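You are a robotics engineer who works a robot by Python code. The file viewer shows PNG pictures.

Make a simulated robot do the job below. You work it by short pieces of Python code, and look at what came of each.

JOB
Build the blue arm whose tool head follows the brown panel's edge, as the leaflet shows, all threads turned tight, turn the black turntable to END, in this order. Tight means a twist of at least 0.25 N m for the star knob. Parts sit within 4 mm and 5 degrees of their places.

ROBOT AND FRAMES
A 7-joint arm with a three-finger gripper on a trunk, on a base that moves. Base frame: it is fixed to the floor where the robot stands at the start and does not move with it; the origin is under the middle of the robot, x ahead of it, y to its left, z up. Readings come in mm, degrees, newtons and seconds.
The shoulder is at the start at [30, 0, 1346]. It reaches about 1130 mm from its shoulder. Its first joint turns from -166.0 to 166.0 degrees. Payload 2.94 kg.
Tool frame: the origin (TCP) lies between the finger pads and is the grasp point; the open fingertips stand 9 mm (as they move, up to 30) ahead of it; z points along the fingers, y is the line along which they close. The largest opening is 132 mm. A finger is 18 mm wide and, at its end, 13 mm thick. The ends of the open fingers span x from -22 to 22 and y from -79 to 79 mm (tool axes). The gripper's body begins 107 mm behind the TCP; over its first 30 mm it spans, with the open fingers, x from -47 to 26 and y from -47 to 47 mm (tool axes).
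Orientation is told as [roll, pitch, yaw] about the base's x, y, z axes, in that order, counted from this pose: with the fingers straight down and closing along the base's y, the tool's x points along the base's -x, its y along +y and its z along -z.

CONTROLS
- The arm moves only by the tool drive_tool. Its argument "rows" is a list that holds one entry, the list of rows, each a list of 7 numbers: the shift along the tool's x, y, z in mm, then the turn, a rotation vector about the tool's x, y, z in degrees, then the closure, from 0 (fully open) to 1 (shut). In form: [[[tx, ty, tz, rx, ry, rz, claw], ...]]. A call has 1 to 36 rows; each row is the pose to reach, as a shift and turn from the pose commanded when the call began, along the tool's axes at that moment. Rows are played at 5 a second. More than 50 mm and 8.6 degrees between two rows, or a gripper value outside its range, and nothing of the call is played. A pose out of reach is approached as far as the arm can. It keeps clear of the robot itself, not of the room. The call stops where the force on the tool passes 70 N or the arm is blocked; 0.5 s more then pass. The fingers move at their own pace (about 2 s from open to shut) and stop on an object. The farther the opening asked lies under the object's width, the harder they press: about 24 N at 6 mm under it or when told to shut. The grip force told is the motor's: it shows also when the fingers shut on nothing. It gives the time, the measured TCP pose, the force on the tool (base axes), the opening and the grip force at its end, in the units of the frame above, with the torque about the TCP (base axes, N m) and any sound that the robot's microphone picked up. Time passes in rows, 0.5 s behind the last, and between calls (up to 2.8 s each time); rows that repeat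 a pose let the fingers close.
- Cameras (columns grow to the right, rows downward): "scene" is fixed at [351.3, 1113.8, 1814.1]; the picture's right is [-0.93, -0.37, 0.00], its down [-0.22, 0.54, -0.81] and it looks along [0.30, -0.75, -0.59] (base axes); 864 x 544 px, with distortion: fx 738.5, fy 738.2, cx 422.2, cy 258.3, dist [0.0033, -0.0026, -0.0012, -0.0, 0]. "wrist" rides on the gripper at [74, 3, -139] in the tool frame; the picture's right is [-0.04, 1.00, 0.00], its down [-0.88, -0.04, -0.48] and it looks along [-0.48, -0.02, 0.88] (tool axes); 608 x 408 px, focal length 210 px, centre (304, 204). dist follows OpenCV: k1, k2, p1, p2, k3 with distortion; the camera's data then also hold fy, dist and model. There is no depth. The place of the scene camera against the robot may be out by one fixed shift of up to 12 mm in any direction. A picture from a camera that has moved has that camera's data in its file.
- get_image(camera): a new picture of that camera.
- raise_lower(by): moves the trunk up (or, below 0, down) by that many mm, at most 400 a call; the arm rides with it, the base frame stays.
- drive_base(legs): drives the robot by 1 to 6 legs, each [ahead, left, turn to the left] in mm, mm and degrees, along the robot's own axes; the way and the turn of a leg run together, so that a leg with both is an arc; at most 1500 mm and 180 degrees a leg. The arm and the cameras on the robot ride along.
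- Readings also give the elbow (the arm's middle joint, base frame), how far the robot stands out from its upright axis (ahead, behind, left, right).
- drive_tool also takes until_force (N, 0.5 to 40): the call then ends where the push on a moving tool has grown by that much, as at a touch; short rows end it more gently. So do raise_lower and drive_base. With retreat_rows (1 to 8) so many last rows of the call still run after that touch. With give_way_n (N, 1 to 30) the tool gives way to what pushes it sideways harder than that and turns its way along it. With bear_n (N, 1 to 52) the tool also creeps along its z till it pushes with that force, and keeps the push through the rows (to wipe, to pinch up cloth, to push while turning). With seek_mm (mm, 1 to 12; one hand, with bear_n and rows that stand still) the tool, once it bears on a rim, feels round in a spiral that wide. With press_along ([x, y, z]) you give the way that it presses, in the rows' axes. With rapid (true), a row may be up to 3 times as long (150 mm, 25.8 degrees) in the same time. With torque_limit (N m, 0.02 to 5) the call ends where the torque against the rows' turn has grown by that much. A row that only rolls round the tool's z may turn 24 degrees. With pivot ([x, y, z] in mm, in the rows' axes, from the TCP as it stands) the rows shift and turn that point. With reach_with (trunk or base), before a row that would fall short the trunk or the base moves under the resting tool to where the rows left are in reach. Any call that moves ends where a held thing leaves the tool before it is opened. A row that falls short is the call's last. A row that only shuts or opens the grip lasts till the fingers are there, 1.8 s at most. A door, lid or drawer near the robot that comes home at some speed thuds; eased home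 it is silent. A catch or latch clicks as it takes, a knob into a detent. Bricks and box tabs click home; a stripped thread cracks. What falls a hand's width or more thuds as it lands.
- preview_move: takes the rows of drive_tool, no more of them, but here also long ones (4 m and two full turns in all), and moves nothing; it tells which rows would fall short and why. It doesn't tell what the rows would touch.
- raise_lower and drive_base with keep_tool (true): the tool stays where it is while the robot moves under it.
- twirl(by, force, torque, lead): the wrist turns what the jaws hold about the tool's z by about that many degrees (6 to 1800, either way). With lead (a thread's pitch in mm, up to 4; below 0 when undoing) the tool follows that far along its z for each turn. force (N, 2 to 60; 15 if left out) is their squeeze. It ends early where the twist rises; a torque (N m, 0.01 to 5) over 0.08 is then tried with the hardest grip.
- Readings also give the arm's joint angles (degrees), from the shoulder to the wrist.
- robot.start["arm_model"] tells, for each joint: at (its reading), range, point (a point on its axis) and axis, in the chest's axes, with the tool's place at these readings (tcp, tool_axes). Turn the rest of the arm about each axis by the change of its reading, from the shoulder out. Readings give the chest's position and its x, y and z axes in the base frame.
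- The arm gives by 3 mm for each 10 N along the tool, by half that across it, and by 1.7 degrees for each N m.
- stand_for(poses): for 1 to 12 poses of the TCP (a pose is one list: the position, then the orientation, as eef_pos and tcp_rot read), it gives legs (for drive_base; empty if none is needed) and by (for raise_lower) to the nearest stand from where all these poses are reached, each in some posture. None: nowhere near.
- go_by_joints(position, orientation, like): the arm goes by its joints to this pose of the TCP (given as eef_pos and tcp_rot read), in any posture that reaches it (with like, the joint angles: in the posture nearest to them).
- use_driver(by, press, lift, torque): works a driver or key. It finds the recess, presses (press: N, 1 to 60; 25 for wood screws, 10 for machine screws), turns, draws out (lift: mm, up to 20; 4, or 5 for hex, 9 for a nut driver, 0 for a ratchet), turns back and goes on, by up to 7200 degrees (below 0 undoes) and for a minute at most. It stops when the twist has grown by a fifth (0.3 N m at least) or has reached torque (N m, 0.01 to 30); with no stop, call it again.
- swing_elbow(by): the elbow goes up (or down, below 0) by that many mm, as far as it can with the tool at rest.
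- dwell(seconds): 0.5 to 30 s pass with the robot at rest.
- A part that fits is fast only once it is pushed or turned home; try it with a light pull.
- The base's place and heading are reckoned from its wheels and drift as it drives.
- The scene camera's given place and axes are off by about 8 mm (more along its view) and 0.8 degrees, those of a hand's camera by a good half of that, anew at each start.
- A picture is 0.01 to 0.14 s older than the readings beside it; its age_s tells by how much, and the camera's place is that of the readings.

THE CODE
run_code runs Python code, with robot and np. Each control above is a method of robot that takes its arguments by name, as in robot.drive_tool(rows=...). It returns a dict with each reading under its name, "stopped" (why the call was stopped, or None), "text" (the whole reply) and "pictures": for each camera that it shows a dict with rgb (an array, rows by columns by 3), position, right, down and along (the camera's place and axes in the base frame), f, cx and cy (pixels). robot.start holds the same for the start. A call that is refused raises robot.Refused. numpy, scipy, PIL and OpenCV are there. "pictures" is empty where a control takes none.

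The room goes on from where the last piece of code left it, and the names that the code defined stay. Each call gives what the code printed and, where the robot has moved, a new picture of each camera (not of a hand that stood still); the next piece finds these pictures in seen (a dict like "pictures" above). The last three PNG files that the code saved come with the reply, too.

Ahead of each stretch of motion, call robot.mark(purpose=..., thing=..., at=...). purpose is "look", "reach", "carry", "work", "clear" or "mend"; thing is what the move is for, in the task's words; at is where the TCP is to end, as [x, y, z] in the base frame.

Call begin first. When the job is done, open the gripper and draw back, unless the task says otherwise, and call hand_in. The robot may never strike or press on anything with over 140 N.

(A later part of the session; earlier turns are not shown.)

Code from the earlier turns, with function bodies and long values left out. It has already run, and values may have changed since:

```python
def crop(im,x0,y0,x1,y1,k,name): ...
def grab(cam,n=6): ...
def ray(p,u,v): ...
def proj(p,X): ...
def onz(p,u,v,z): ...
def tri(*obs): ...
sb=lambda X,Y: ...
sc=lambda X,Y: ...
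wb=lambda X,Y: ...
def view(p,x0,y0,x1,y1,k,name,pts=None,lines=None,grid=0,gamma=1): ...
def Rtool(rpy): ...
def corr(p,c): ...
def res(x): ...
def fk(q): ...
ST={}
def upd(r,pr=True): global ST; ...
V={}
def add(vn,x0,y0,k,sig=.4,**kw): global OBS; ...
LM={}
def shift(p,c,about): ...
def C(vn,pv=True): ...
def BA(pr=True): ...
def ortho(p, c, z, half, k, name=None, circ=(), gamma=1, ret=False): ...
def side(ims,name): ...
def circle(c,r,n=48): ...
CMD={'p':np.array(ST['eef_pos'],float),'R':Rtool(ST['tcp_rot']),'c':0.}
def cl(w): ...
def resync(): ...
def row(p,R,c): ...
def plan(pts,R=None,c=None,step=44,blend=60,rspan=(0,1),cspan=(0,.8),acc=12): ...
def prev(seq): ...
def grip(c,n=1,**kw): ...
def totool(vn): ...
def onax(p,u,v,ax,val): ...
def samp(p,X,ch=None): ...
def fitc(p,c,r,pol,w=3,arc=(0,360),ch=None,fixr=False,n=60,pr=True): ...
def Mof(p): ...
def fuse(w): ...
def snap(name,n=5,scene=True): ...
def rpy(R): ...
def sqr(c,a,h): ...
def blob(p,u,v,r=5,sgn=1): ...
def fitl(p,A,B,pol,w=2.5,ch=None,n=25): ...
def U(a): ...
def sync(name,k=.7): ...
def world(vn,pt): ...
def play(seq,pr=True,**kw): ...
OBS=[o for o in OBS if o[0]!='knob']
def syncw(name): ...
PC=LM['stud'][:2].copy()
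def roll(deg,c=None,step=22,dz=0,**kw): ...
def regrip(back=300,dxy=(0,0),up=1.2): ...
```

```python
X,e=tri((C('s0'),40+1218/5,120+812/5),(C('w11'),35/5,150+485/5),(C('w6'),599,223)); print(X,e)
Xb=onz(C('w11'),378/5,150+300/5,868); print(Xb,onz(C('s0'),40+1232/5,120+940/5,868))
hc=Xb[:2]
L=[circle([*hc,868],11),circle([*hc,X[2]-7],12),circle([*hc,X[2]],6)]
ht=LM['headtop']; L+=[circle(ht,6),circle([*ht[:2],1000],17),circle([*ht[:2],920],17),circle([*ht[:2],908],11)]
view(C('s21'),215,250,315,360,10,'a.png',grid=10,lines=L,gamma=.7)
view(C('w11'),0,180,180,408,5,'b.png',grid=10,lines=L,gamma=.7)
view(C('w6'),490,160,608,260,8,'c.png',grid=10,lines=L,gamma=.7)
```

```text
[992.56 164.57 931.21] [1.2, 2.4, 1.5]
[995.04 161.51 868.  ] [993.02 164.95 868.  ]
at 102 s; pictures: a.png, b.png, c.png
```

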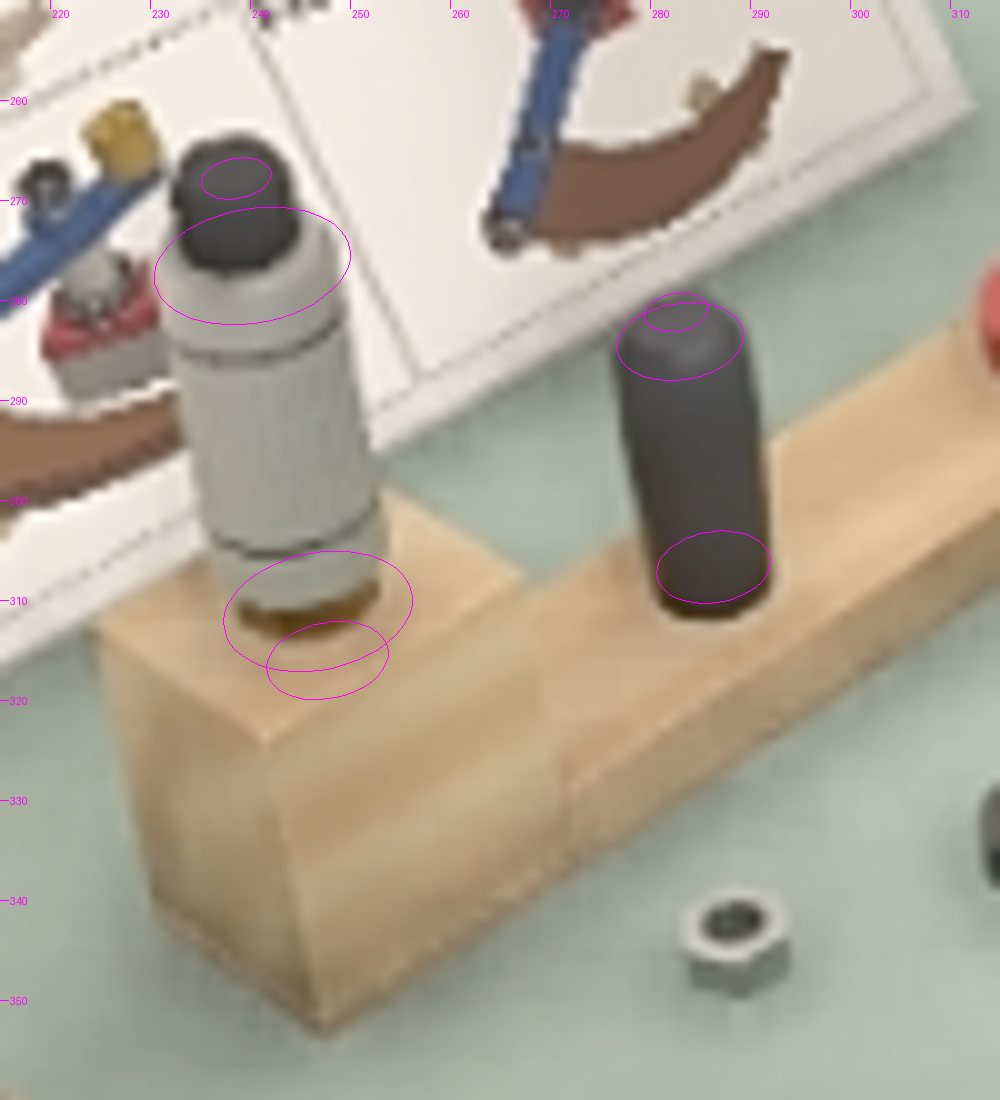

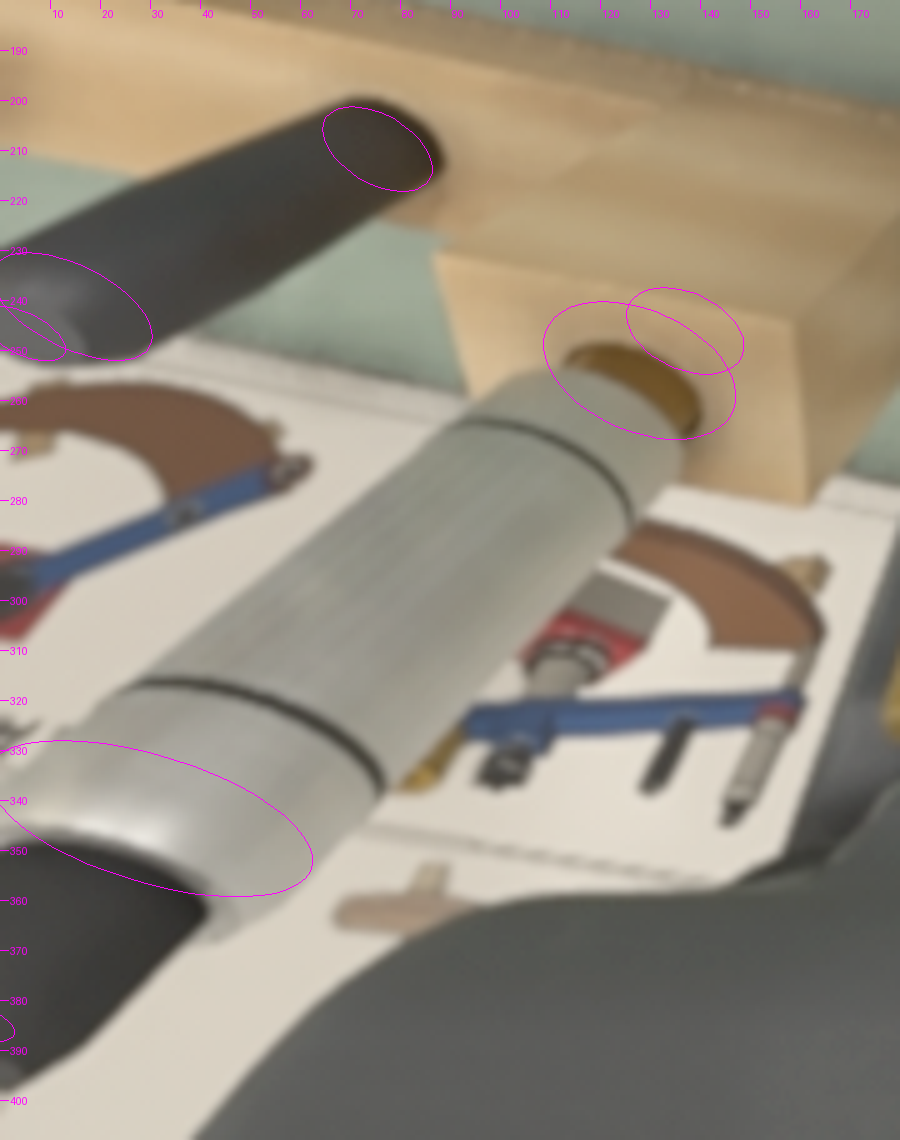

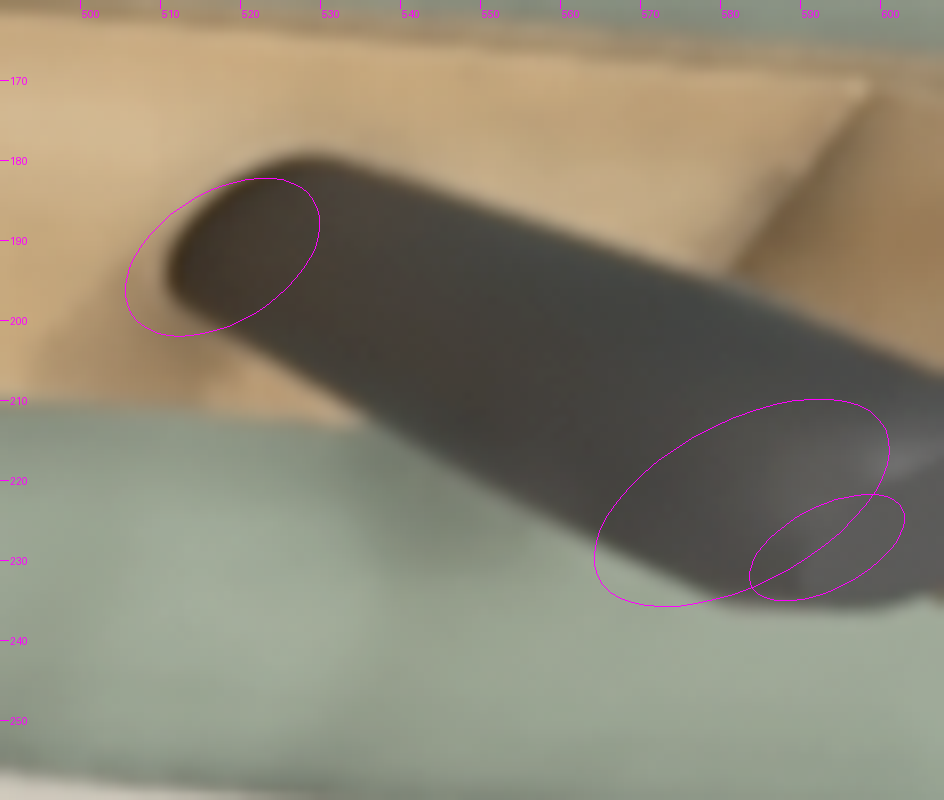

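```python
sync('21',1)
robot.mark(purpose='clear',thing='star knob',at=[*PC,1085])
grip(cl(60))
CMD['R']=Rtool(ST['tcp_rot'])
robot.mark(purpose='reach',thing='black handle',at=[994.3,165.5,918])
sq=plan([[*CMD['p'][:2],1105],[994.3,165.5,1075],[994.3,165.5,980]],R=-150,c=cl(46),blend=[30,70],rspan=(.1,.85),cspan=(.2,.8))
r=play(sq); print(r['joint angles'])
snap('22')
hc=np.array([994.3,165.5])
L=[circle([*hc,869],11),circle([*hc,924],12),circle([*hc,931],6)]
view(C('w22'),240,120,360,220,9,'a.png',grid=10,lines=L,gamma=.6)
view(C('s22'),410,100,490,230,8,'c.png',grid=10)
```

```text
t 103.4 pos [841.2, -333.6, 1041.7] rot [-0.2, 0.0, 157.9] F [0.1, 0.1, 0.6] M [0.04, -0.01, 0.0] w 59.5 gf 0.2 stop None
   > mean force: [-0.93, 0.23, 0.18]
   > joints allow a turn about the tool's z of: [10.0, -320.0]
t 108.2 pos [996.8, 162.6, 978.0] rot [-0.3, -0.1, -149.9] F [0.3, -0.7, 0.5] M [-0.01, 0.0, -0.01] w 45.1 gf 0.1 stop None
   > joints allow a turn about the tool's z of: [10.0, -320.0]
[-5.4, 27.7, 39.0, 84.7, 0.3, 28.4, 154.8]
snap 22 tcp [995.12 162.62 978.63] raw [994.01 162.64 979.05] cmd [994.3 165.5 980. ] rpy [  -0.27   -0.1  -149.93]
at 108 s; pictures: scene, wrist, a.png, c.png
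```

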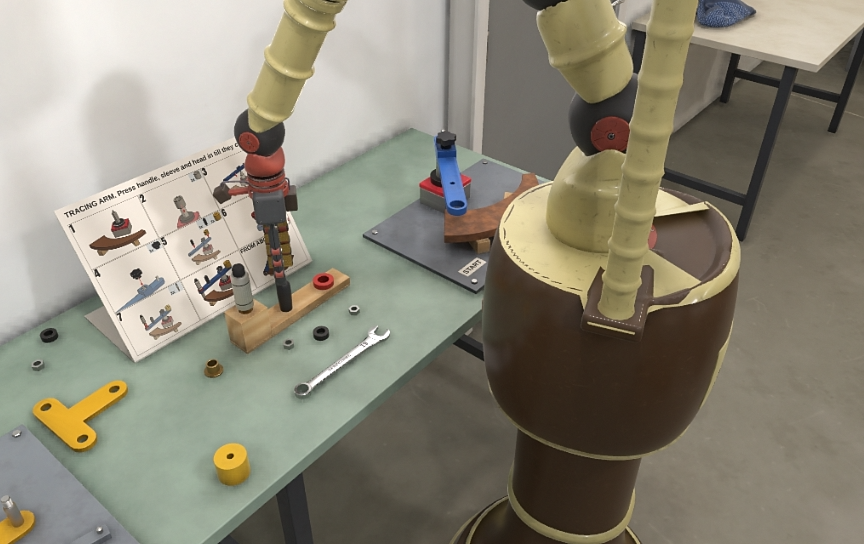

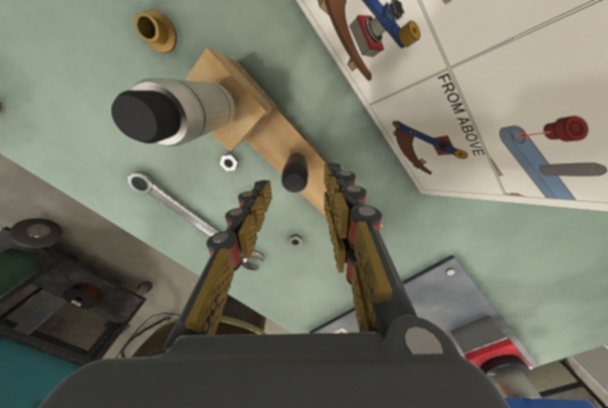

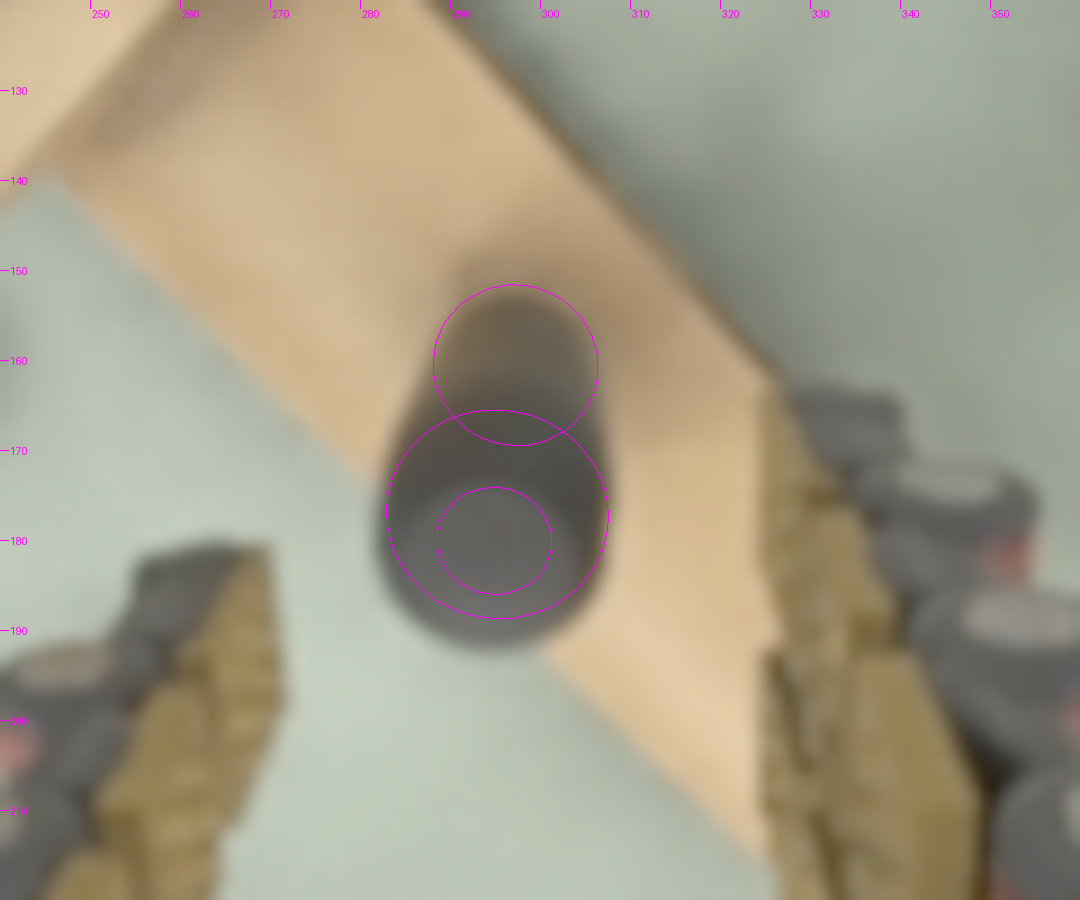

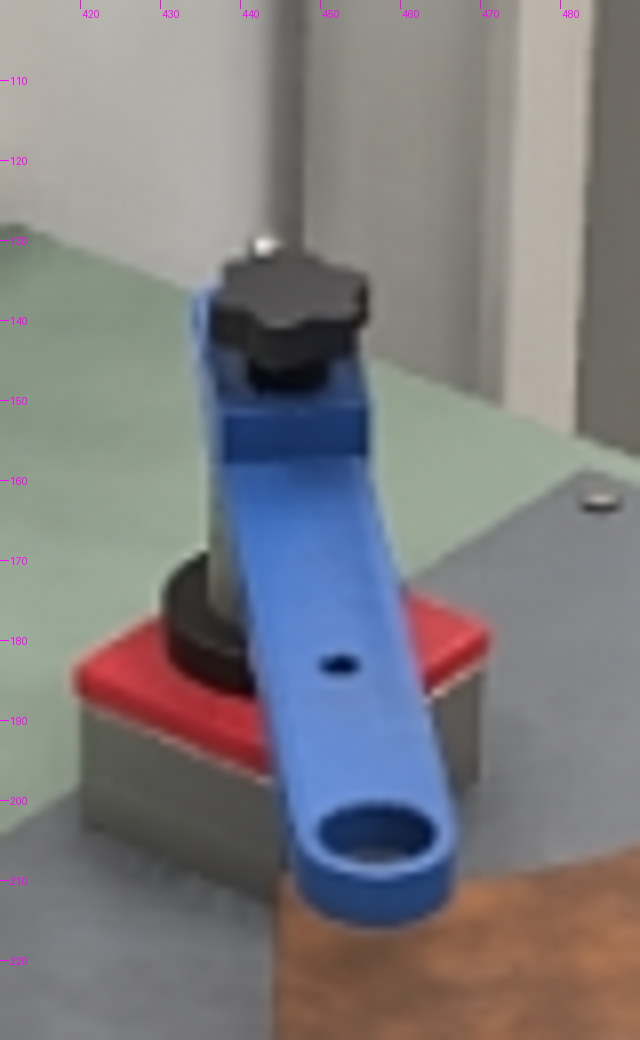

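```python
add('w22',0,0,1,nut2=blob(V['w22'],228.3,162.5,3.5,-1),ring=(139.5,182.7),bBL=blob(V['w22'],450.5,271.5,7),sig=.5)
view(C('w22'),100,40,330,270,6,'a.png',grid=10,pts=[LM[k] for k in('nut1','nut2','ring','headtop')],gamma=.6)
view(C('w22'),300,0,608,215,5,'b.png')
view(C('s21'),265,270,305,320,20,'c.png',gamma=.5,grid=10)
```

```text
at 108 s; pictures: a.png, b.png, c.png
```

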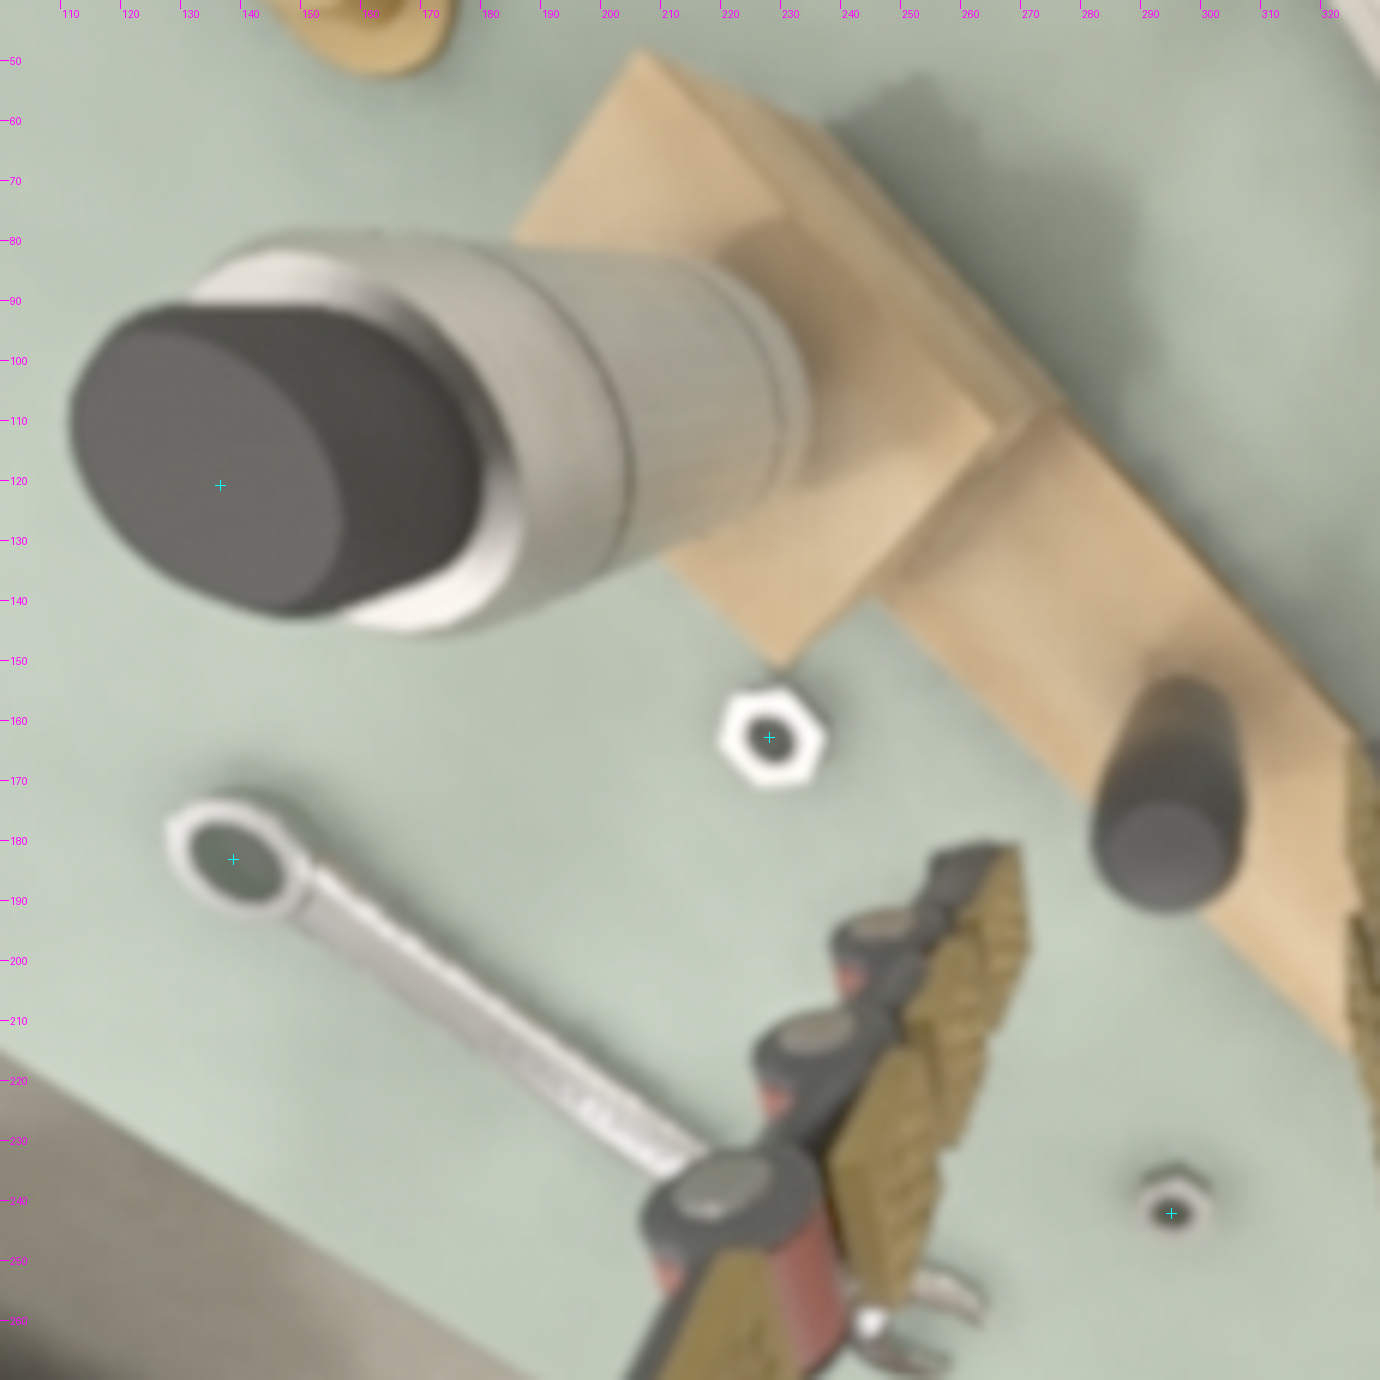

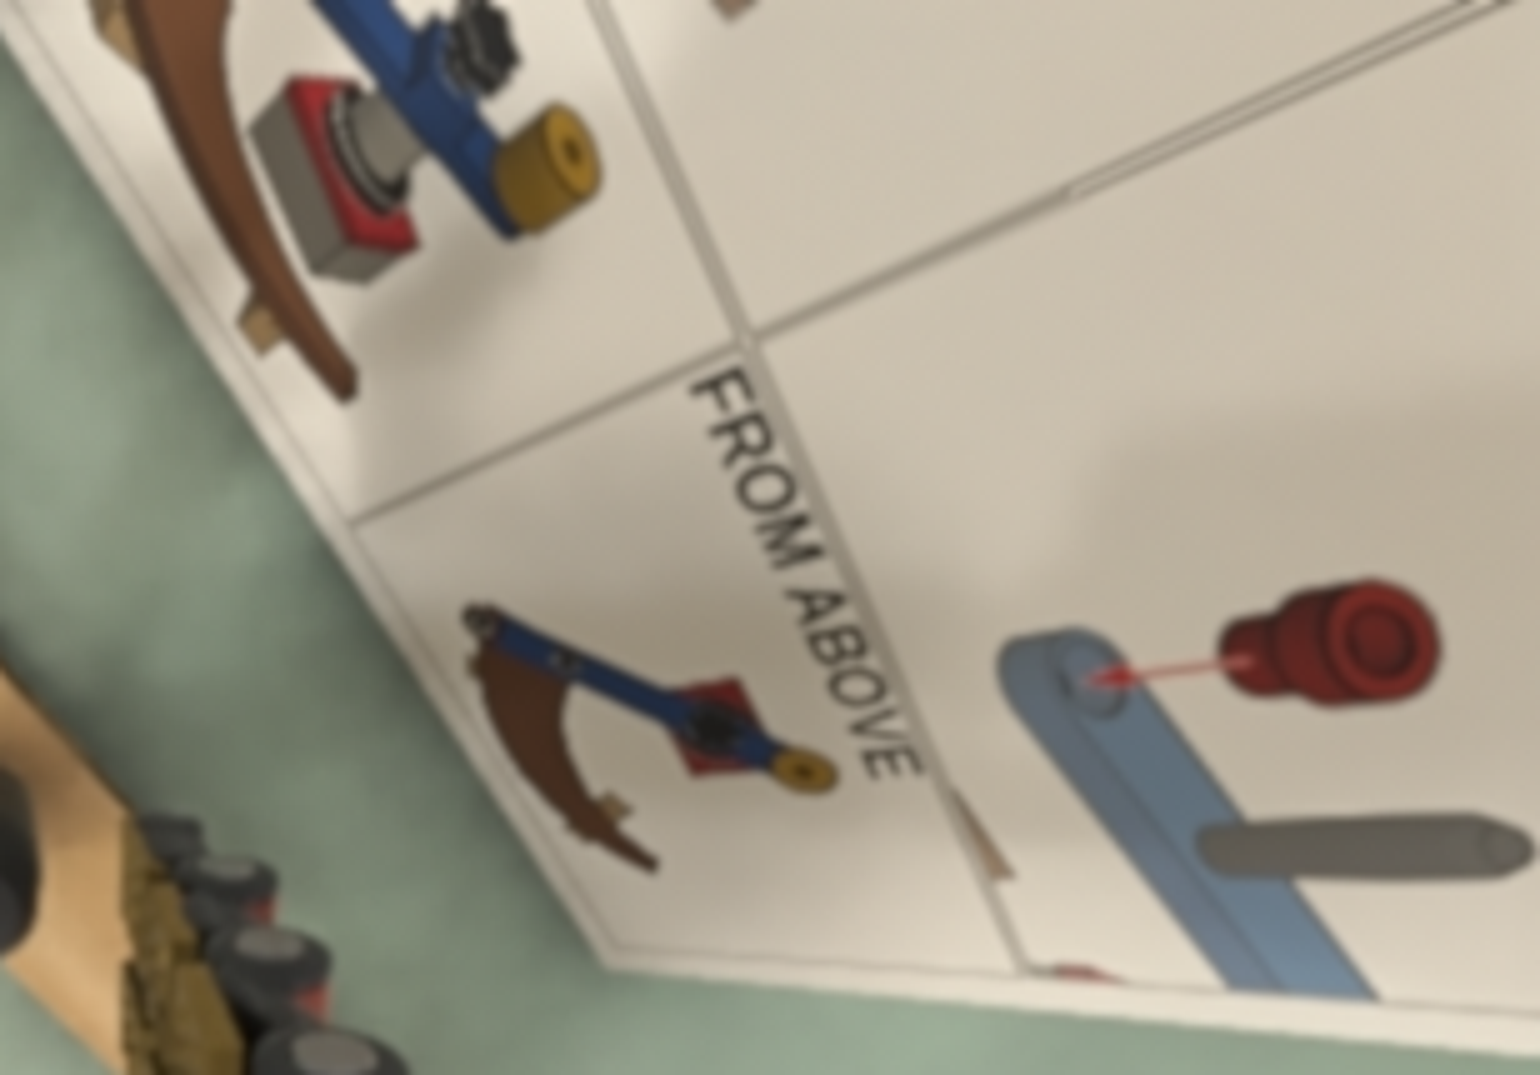

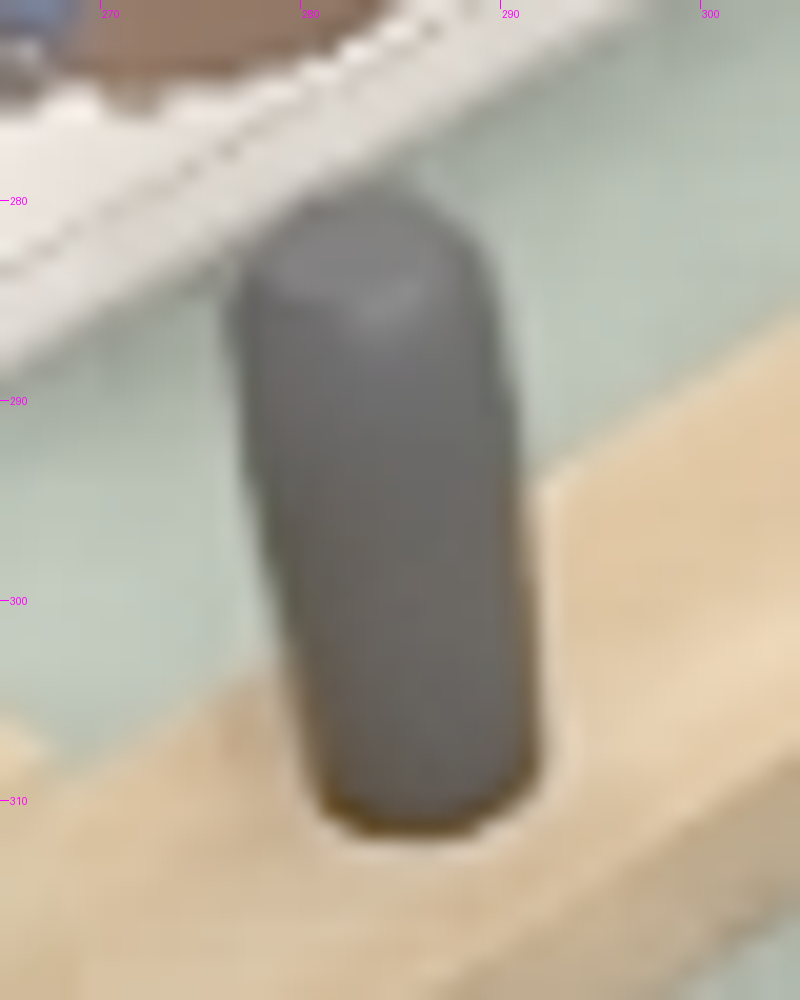

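```python
add('w22',100,40,6,nut1=(1171,1213),handle=(1165,856),headtop=(207,472))
add('s21',265,270,20,handle=(350,250))
add('s21',215,250,10,headtop=(232,170))
add('w11',0,150,5,handle=(22,483),sig=.7)
OBS=[o for o in OBS if not(o[0]=='headtop' and o[1] in('s0','w1'))]
BA(['handle','headtop','sleeve','yel','stud'])
hc=LM['handle'][:2]; hz=LM['handle'][2]
print(fitc(C('w22'),LM['headtop'],9,-1,w=1.5))
L=[circle([*hc,hz-65],10),circle([*hc,hz-35],13),circle([*hc,hz-10],12.5),circle([*hc,hz],9)]
view(C('w22'),265,140,325,200,12,'a.png',grid=10,lines=L,gamma=.6)
view(C('w6'),490,160,608,260,8,'b.png',grid=10,lines=L,gamma=.7)
view(C('s21'),265,270,305,320,16,'c.png',gamma=.5,grid=10,lines=L)
```

```text
cost 63.3 n 210 cs [ 8.46  5.31 18.83 -0.51  0.54  0.62] cw [ 5.8  -1.61  1.95  0.04 -0.11 -0.25]
  big ('ring', 'w0') [0.35 1.05]
  big ('r3', 'w0') [ 0.69 -1.01]
  big ('h1', 's0') [ 0.22 -1.12]
  big ('lf3', 'w4') [ 0.81 -1.76]
w0 [ 1.53 -1.34  0.28 -0.04 -0.04 -0.09]
w1 [ 0.15  0.37  0.42 -0.01 -0.02  0.04]
w10 [ 0.02  0.5  -0.17  0.03 -0.01  0.  ]
w11 [-0.08 -0.11  0.09 -0.   -0.01 -0.03]
w13 [-0.07 -0.11  0.13 -0.02 -0.02  0.06]
w2 [ 0.14 -0.65  0.03 -0.03 -0.   -0.02]
w22 [-0.05  0.1  -0.07  0.04  0.01  0.02]
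w4 [ 0.06 -1.06  0.14 -0.01  0.03 -0.07]
w5 [-0.17  0.44 -0.06  0.02  0.02 -0.02]
w6 [ 0.05  0.34  0.03  0.03 -0.03 -0.02]
w7 [-0.51 -0.31 -0.32 -0.02  0.01  0.03]
w8 [ 0.03  0.02 -0.47  0.01 -0.01 -0.01]
w9 [ 0.39  0.12  0.01  0.04 -0.08  0.03]
handle [992.67 165.65 932.93]
headtop [1021.64  250.61 1020.67]
sleeve [959.59  70.94 879.68]
yel [886.61 523.67 887.47]
stud [ 840.86 -332.5  1013.47]
circle [1021.41  250.45 1020.67] 8.93 med 0.1
(array([1021.41,  250.45, 1020.67]), np.float64(8.928022037978536))
at 108 s; pictures: a.png, b.png, c.png
```

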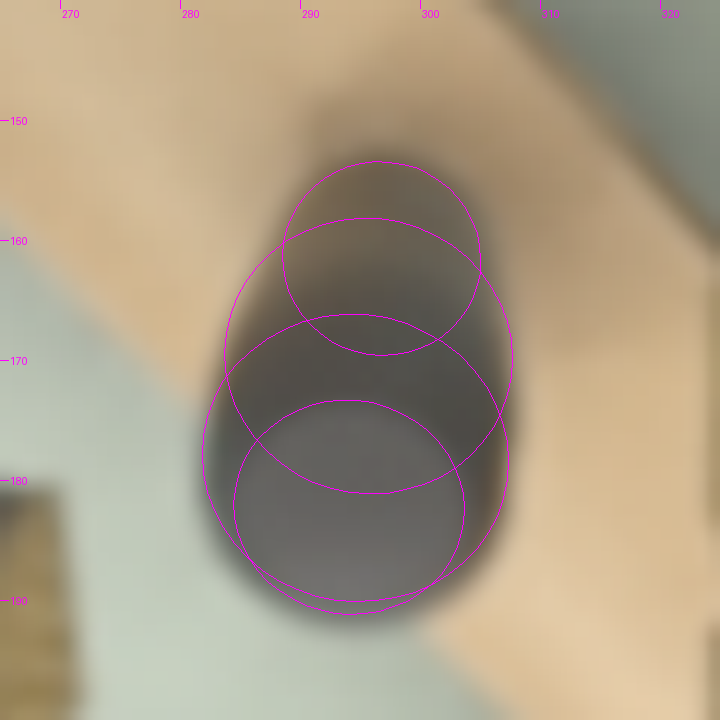

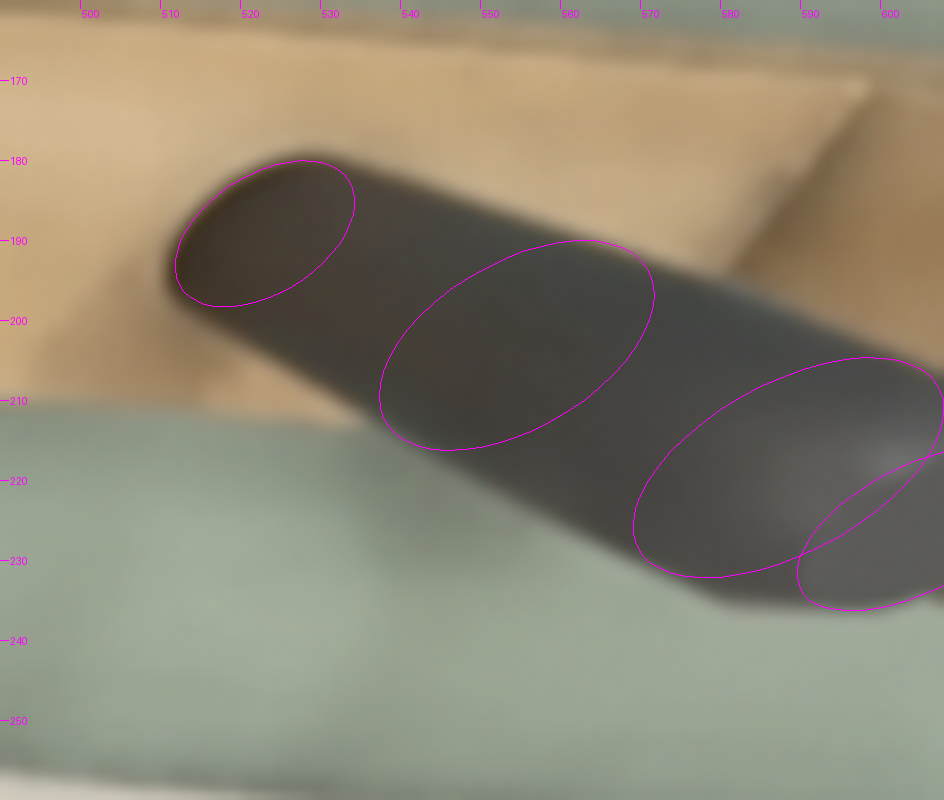

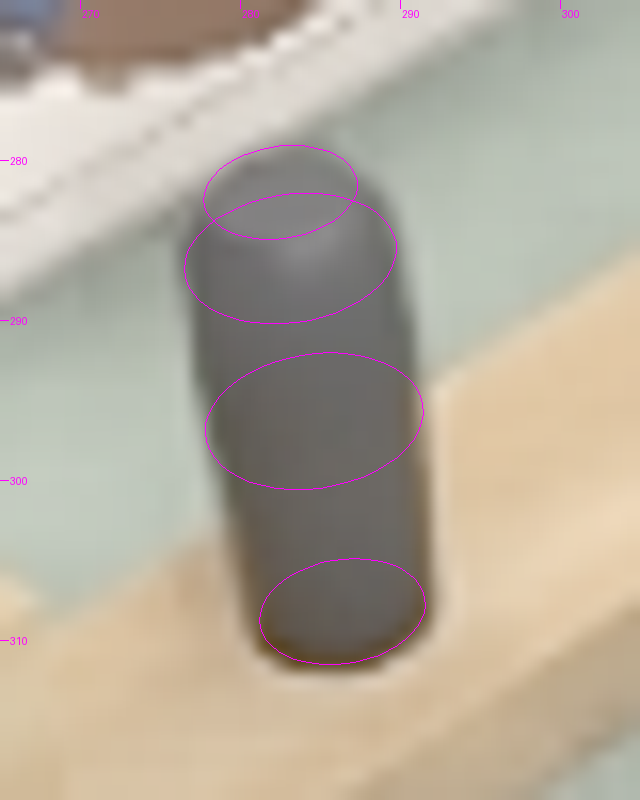

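```python
syncw('22')
sq=plan([[992.7,165.5,965],[992.7,165.5,925]],R=-150,c=cl(40),cspan=(.2,1),acc=8,blend=8)
play(sq+[(sq[-1][0],sq[-1][1],cl(14))]*4)
snap('23')
def hl(z0,o=(0,0)): return [circle([*o,z0+65],10),circle([*o,z0+35],13),circle([*o,z0+8],12.7),circle([*o,z0],9)]
view(totool('w23'),255,150,335,230,10,'a.png',gamma=.6,lines=hl(-7.7))
if 21<ST['grip_width']<29:
    sync('23')
    H=PC+134.3*U(115.5)
    robot.mark(purpose='carry',thing='black handle',at=[*H,1042])
    sq=plan([[*CMD['p'][:2],1100],[H[0]+8,H[1]+14,1088]],R=-150,blend=125)
    r=play(sq)
    snap('24')
    view(C('w24'),130,40,480,330,4,'b.png',grid=20,pts=[LM[k] for k in('bBL','bBR','bST','bEND','p1','p2','p3','p4','r1','r2','r3','r4')]+[[*H,984.7]])
    view(C('s24'),410,100,490,230,8,'c.png',grid=10)
```

```text
t 111.0 pos [993.7, 166.8, 927.2] rot [0.1, -0.1, -150.2] F [-0.5, 0.6, 0.1] M [0.02, -0.03, 0.01] w 26.5 gf 24.1 stop None
   > mean force: [0.23, 0.17, 0.19]
   > joints allow a turn about the tool's z of: [10.0, -320.0]
snap 23 tcp [992.01 167.05 926.31] raw [990.89 167.22 925.71] cmd [992.7 165.5 925. ] rpy [   0.12   -0.14 -150.3 ]
t 115.3 pos [792.1, -197.2, 1089.3] rot [0.3, 0.1, -149.9] F [-0.7, -0.6, -0.8] M [0.01, 0.01, 0.0] w 26.5 gf 23.8 stop None
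   > joints allow a turn about the tool's z of: [60.0, -280.0]
snap 24 tcp [ 791.66 -196.68 1089.6 ] raw [ 791.36 -196.33 1089.81] cmd [ 791.05 -197.26 1088.  ] rpy [   0.27    0.08 -150.03]
at 115 s; pictures: scene, wrist, a.png, b.png, c.png
```

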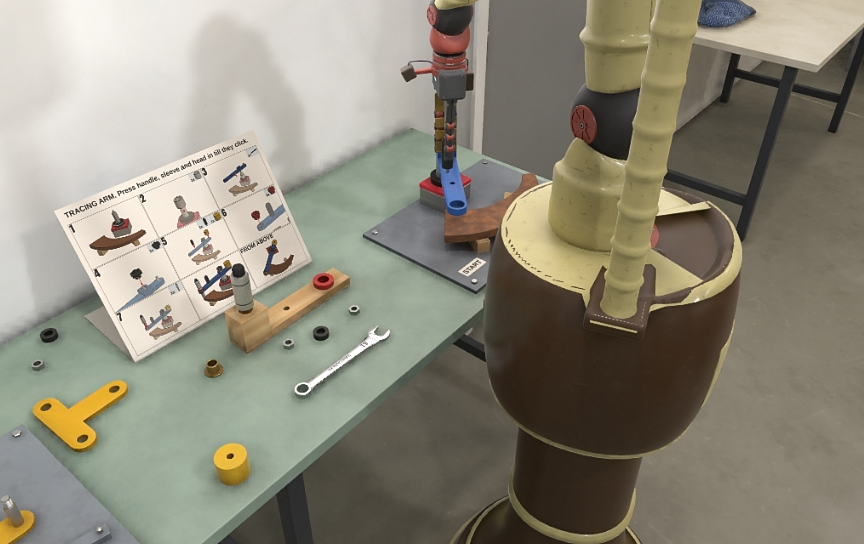

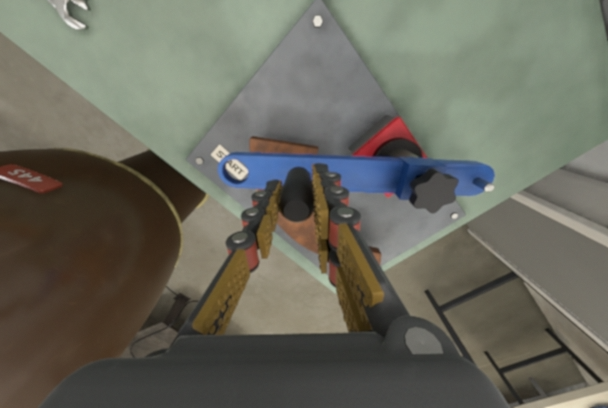

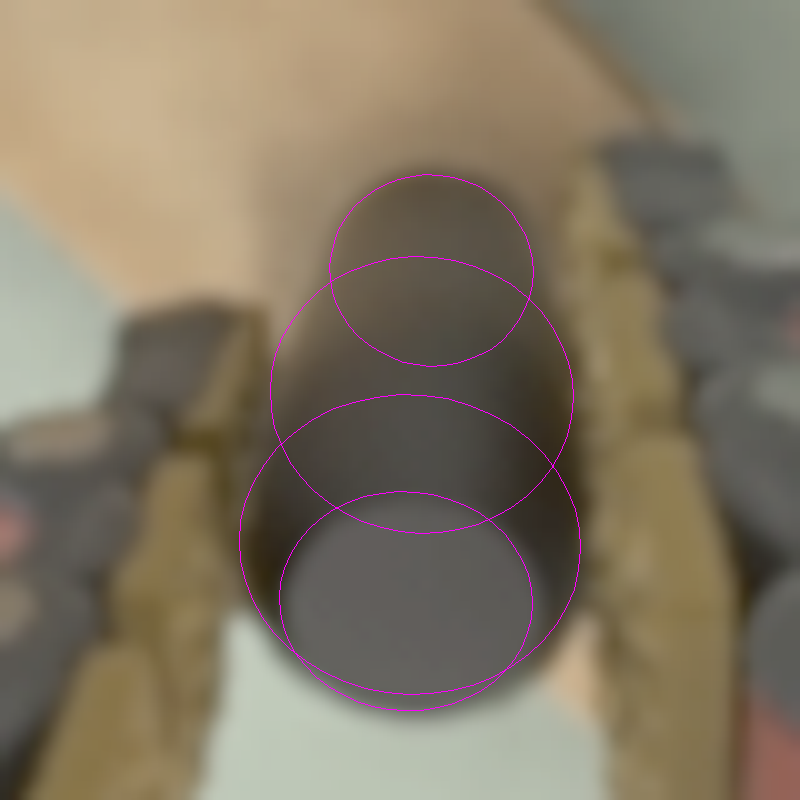

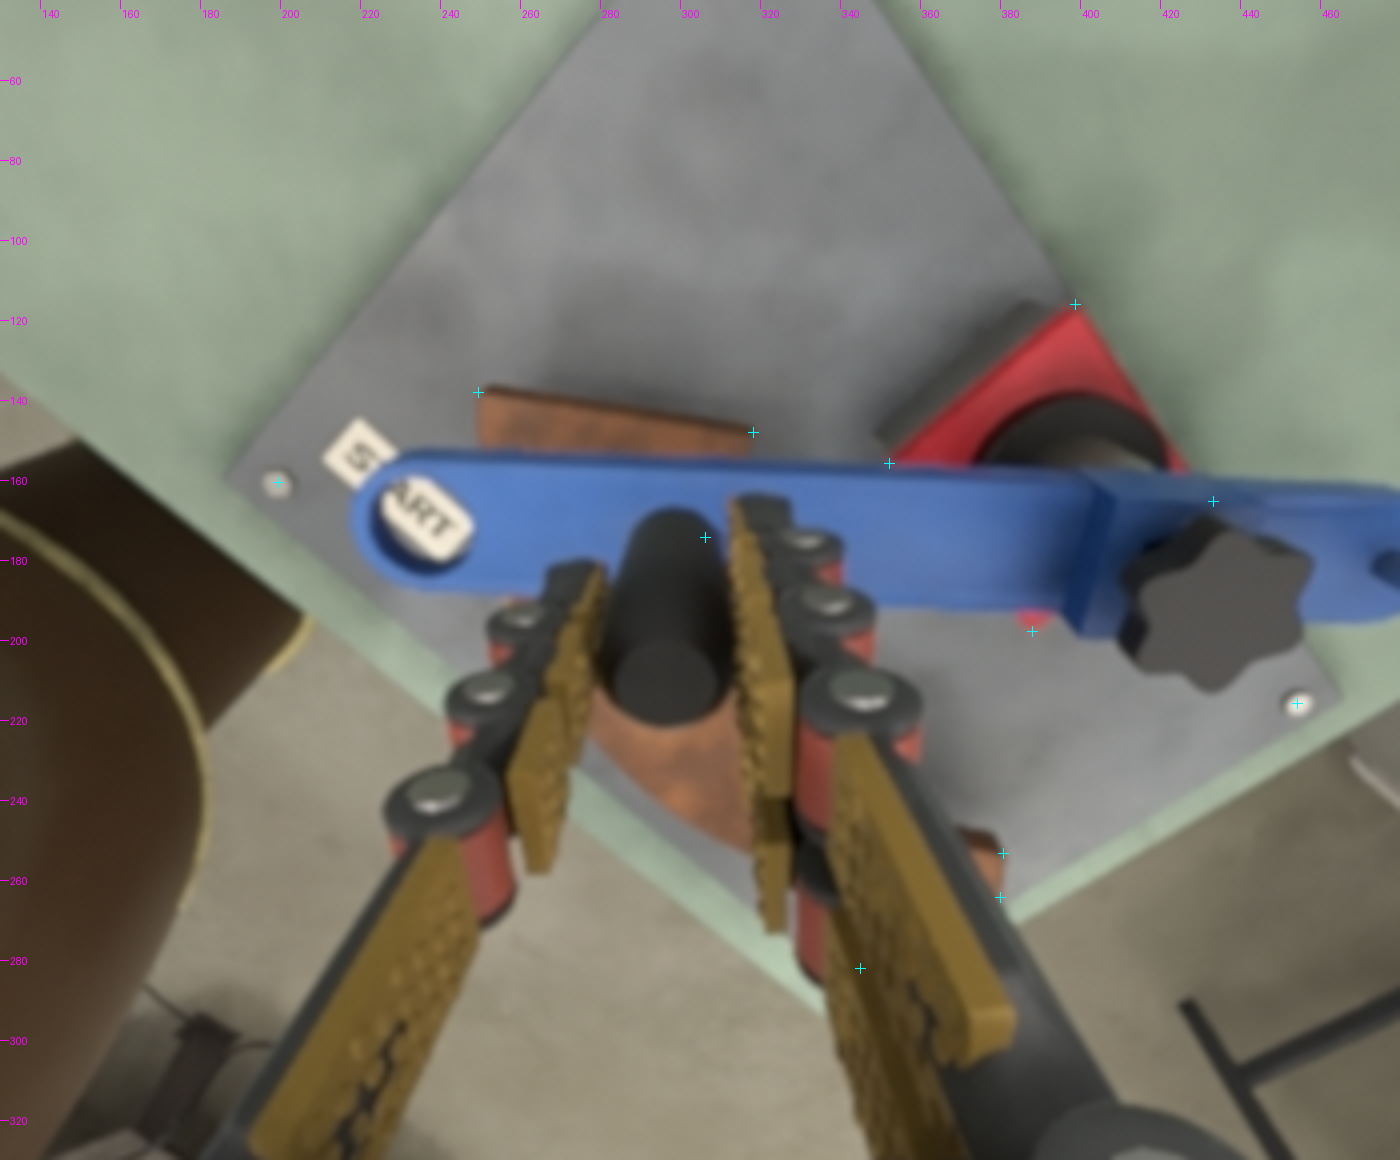

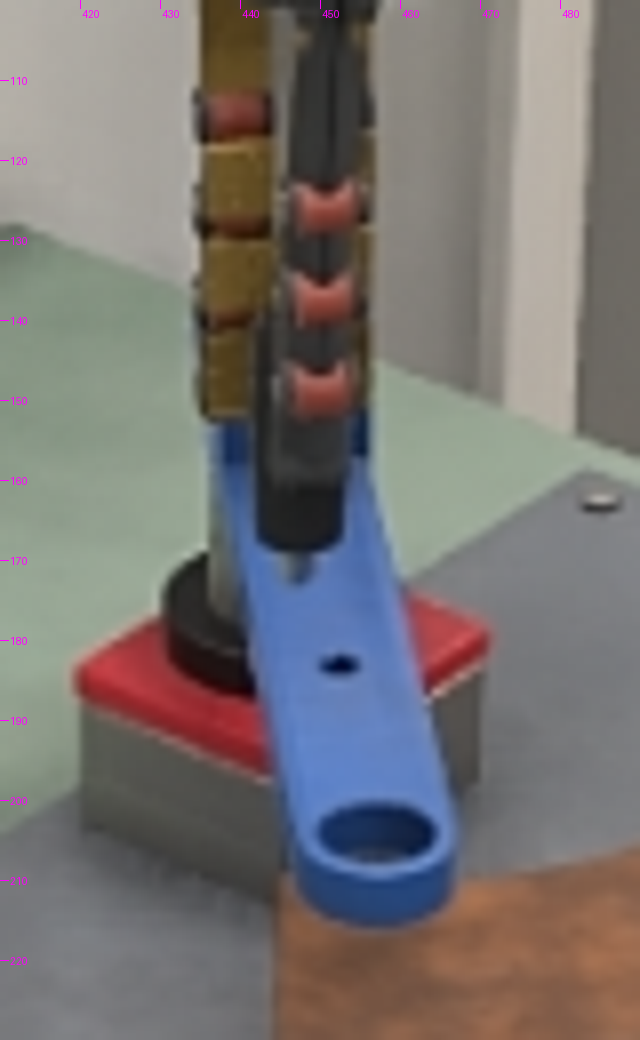

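```python
add('w24',0,0,1,bBL=blob(V['w24'],318,21,9),bST=blob(V['w24'],199.5,161,6),bBR=blob(V['w24'],454.6,216,6))
add('w24',130,40,4,p2=(478,394),p1=(750,432),r1=(1076,305),sig=.5)
BA(['stud'])
E,_=fitc(C('w24'),[*(PC+219.5*U(115.5)),984.7],15.5,1,ch=(-1,0,1),w=2.5)
E2,_=fitc(C('w24'),E,15.5,0,w=1.5,arc=(130,230),fixr=True)
Es,_=fitc(C('s24'),E,15.5,1,ch=(0,0,1),w=3)
Hs=onz(C('s24'),*blob(V['s24'],452.4,183,4,-1),984.7)
for X in(E,E2,Es,Hs):
    d=X[:2]-PC; print(X,np.linalg.norm(d),np.degrees(np.arctan2(d[1],d[0])))
Hw=onz(C('w20'),*blob(V['w20'],199,236.5,7,-1),984.7); print('w20',Hw)
for v,uv in [('w24',(490,187.5,7)),('w21',(362,118,10)),('w20',(377,140.5,10))]:
    X=onz(C(v),*blob(V[v],*uv),1004.7); d=PC-X[:2]; print('pin',X,np.linalg.norm(d),np.degrees(np.arctan2(d[1],d[0])))
q=totool('w24'); fitc(q,[0,0,-6.5],9,-1,w=1.2,arc=(-100,100)); fitc(q,[0,0,58.5],10.3,1,w=2,arc=(-75,75),fixr=True)
view(q,255,150,335,230,10,'a.png',gamma=.6,lines=hl(-6.5))
view(totool('s24'),430,145,470,190,18,'b.png',gamma=.6,lines=hl(-6.5)[:1]+[circle([0,0,70],4)])
view(C('w24'),205,140,275,200,12,'c.png',lines=[circle(E,15.5),circle(E,21)])
```

```text
cost 65.7 n 222 cs [ 8.52  5.34 18.56 -0.51  0.54  0.62] cw [ 5.96 -1.63  1.91  0.05 -0.13 -0.25]
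  big ('ring', 'w0') [0.37 1.07]
  big ('r3', 'w0') [ 0.68 -1.01]
  big ('h1', 's0') [ 0.21 -1.13]
  big ('lf3', 'w4') [ 0.81 -1.76]
w0 [ 1.43 -1.31  0.33 -0.03 -0.05 -0.08]
w1 [ 0.14  0.42  0.54 -0.   -0.01  0.04]
w10 [-0.    0.48 -0.16  0.03 -0.01  0.  ]
w11 [-0.06 -0.09  0.06 -0.   -0.01 -0.03]
w13 [-0.07 -0.07  0.17 -0.02 -0.01  0.06]
w2 [ 0.13 -0.67  0.03 -0.04 -0.   -0.02]
w22 [-0.08  0.13 -0.03  0.04  0.01  0.02]
w24 [ 0.1  -0.07 -0.3   0.03 -0.02 -0.01]
w4 [ 0.06 -1.03  0.19 -0.02  0.02 -0.06]
w5 [-0.2   0.44  0.    0.01  0.01 -0.02]
w6 [ 0.05  0.34  0.04  0.03 -0.03 -0.02]
w7 [-0.52 -0.33 -0.3  -0.02  0.01  0.04]
w8 [ 0.03  0.01 -0.46  0.01 -0.01 -0.02]
w9 [ 0.39  0.12  0.02  0.04 -0.08  0.02]
stud [ 840.88 -332.39 1013.54]
circle [ 746.75 -133.95  984.7 ] 14.72 med 0.27
circle [ 746.27 -134.2   984.7 ] 15.5 med 0.14
circle [ 746.59 -135.37  984.7 ] 15.18 med 0.18
[ 746.75 -133.95  984.7 ] 219.69866130078603 115.36360413258923
[ 746.27 -134.2   984.7 ] 219.6846390198084 115.50571193649856
[ 746.59 -135.37  984.7 ] 218.4928107549837 115.56059889908241
[ 783.31 -212.25  984.7 ] 133.2943927637111 115.58245870784998
w20 [ 780.88 -209.98  984.7 ]
pin [ 872.84 -402.9  1004.7 ] 77.33776681004322 114.41763436612922
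pin [ 871.65 -400.26 1004.7 ] 74.44521236489408 114.42492203784207
pin [ 871.58 -401.31 1004.7 ] 75.38210955726011 114.04773358841965
circle [-1.39  0.62 -6.5 ] 9.13 med 0.07
circle [ 0.15  0.56 58.5 ] 10.3 med 0.19
at 115 s; pictures: a.png, b.png, c.png
```

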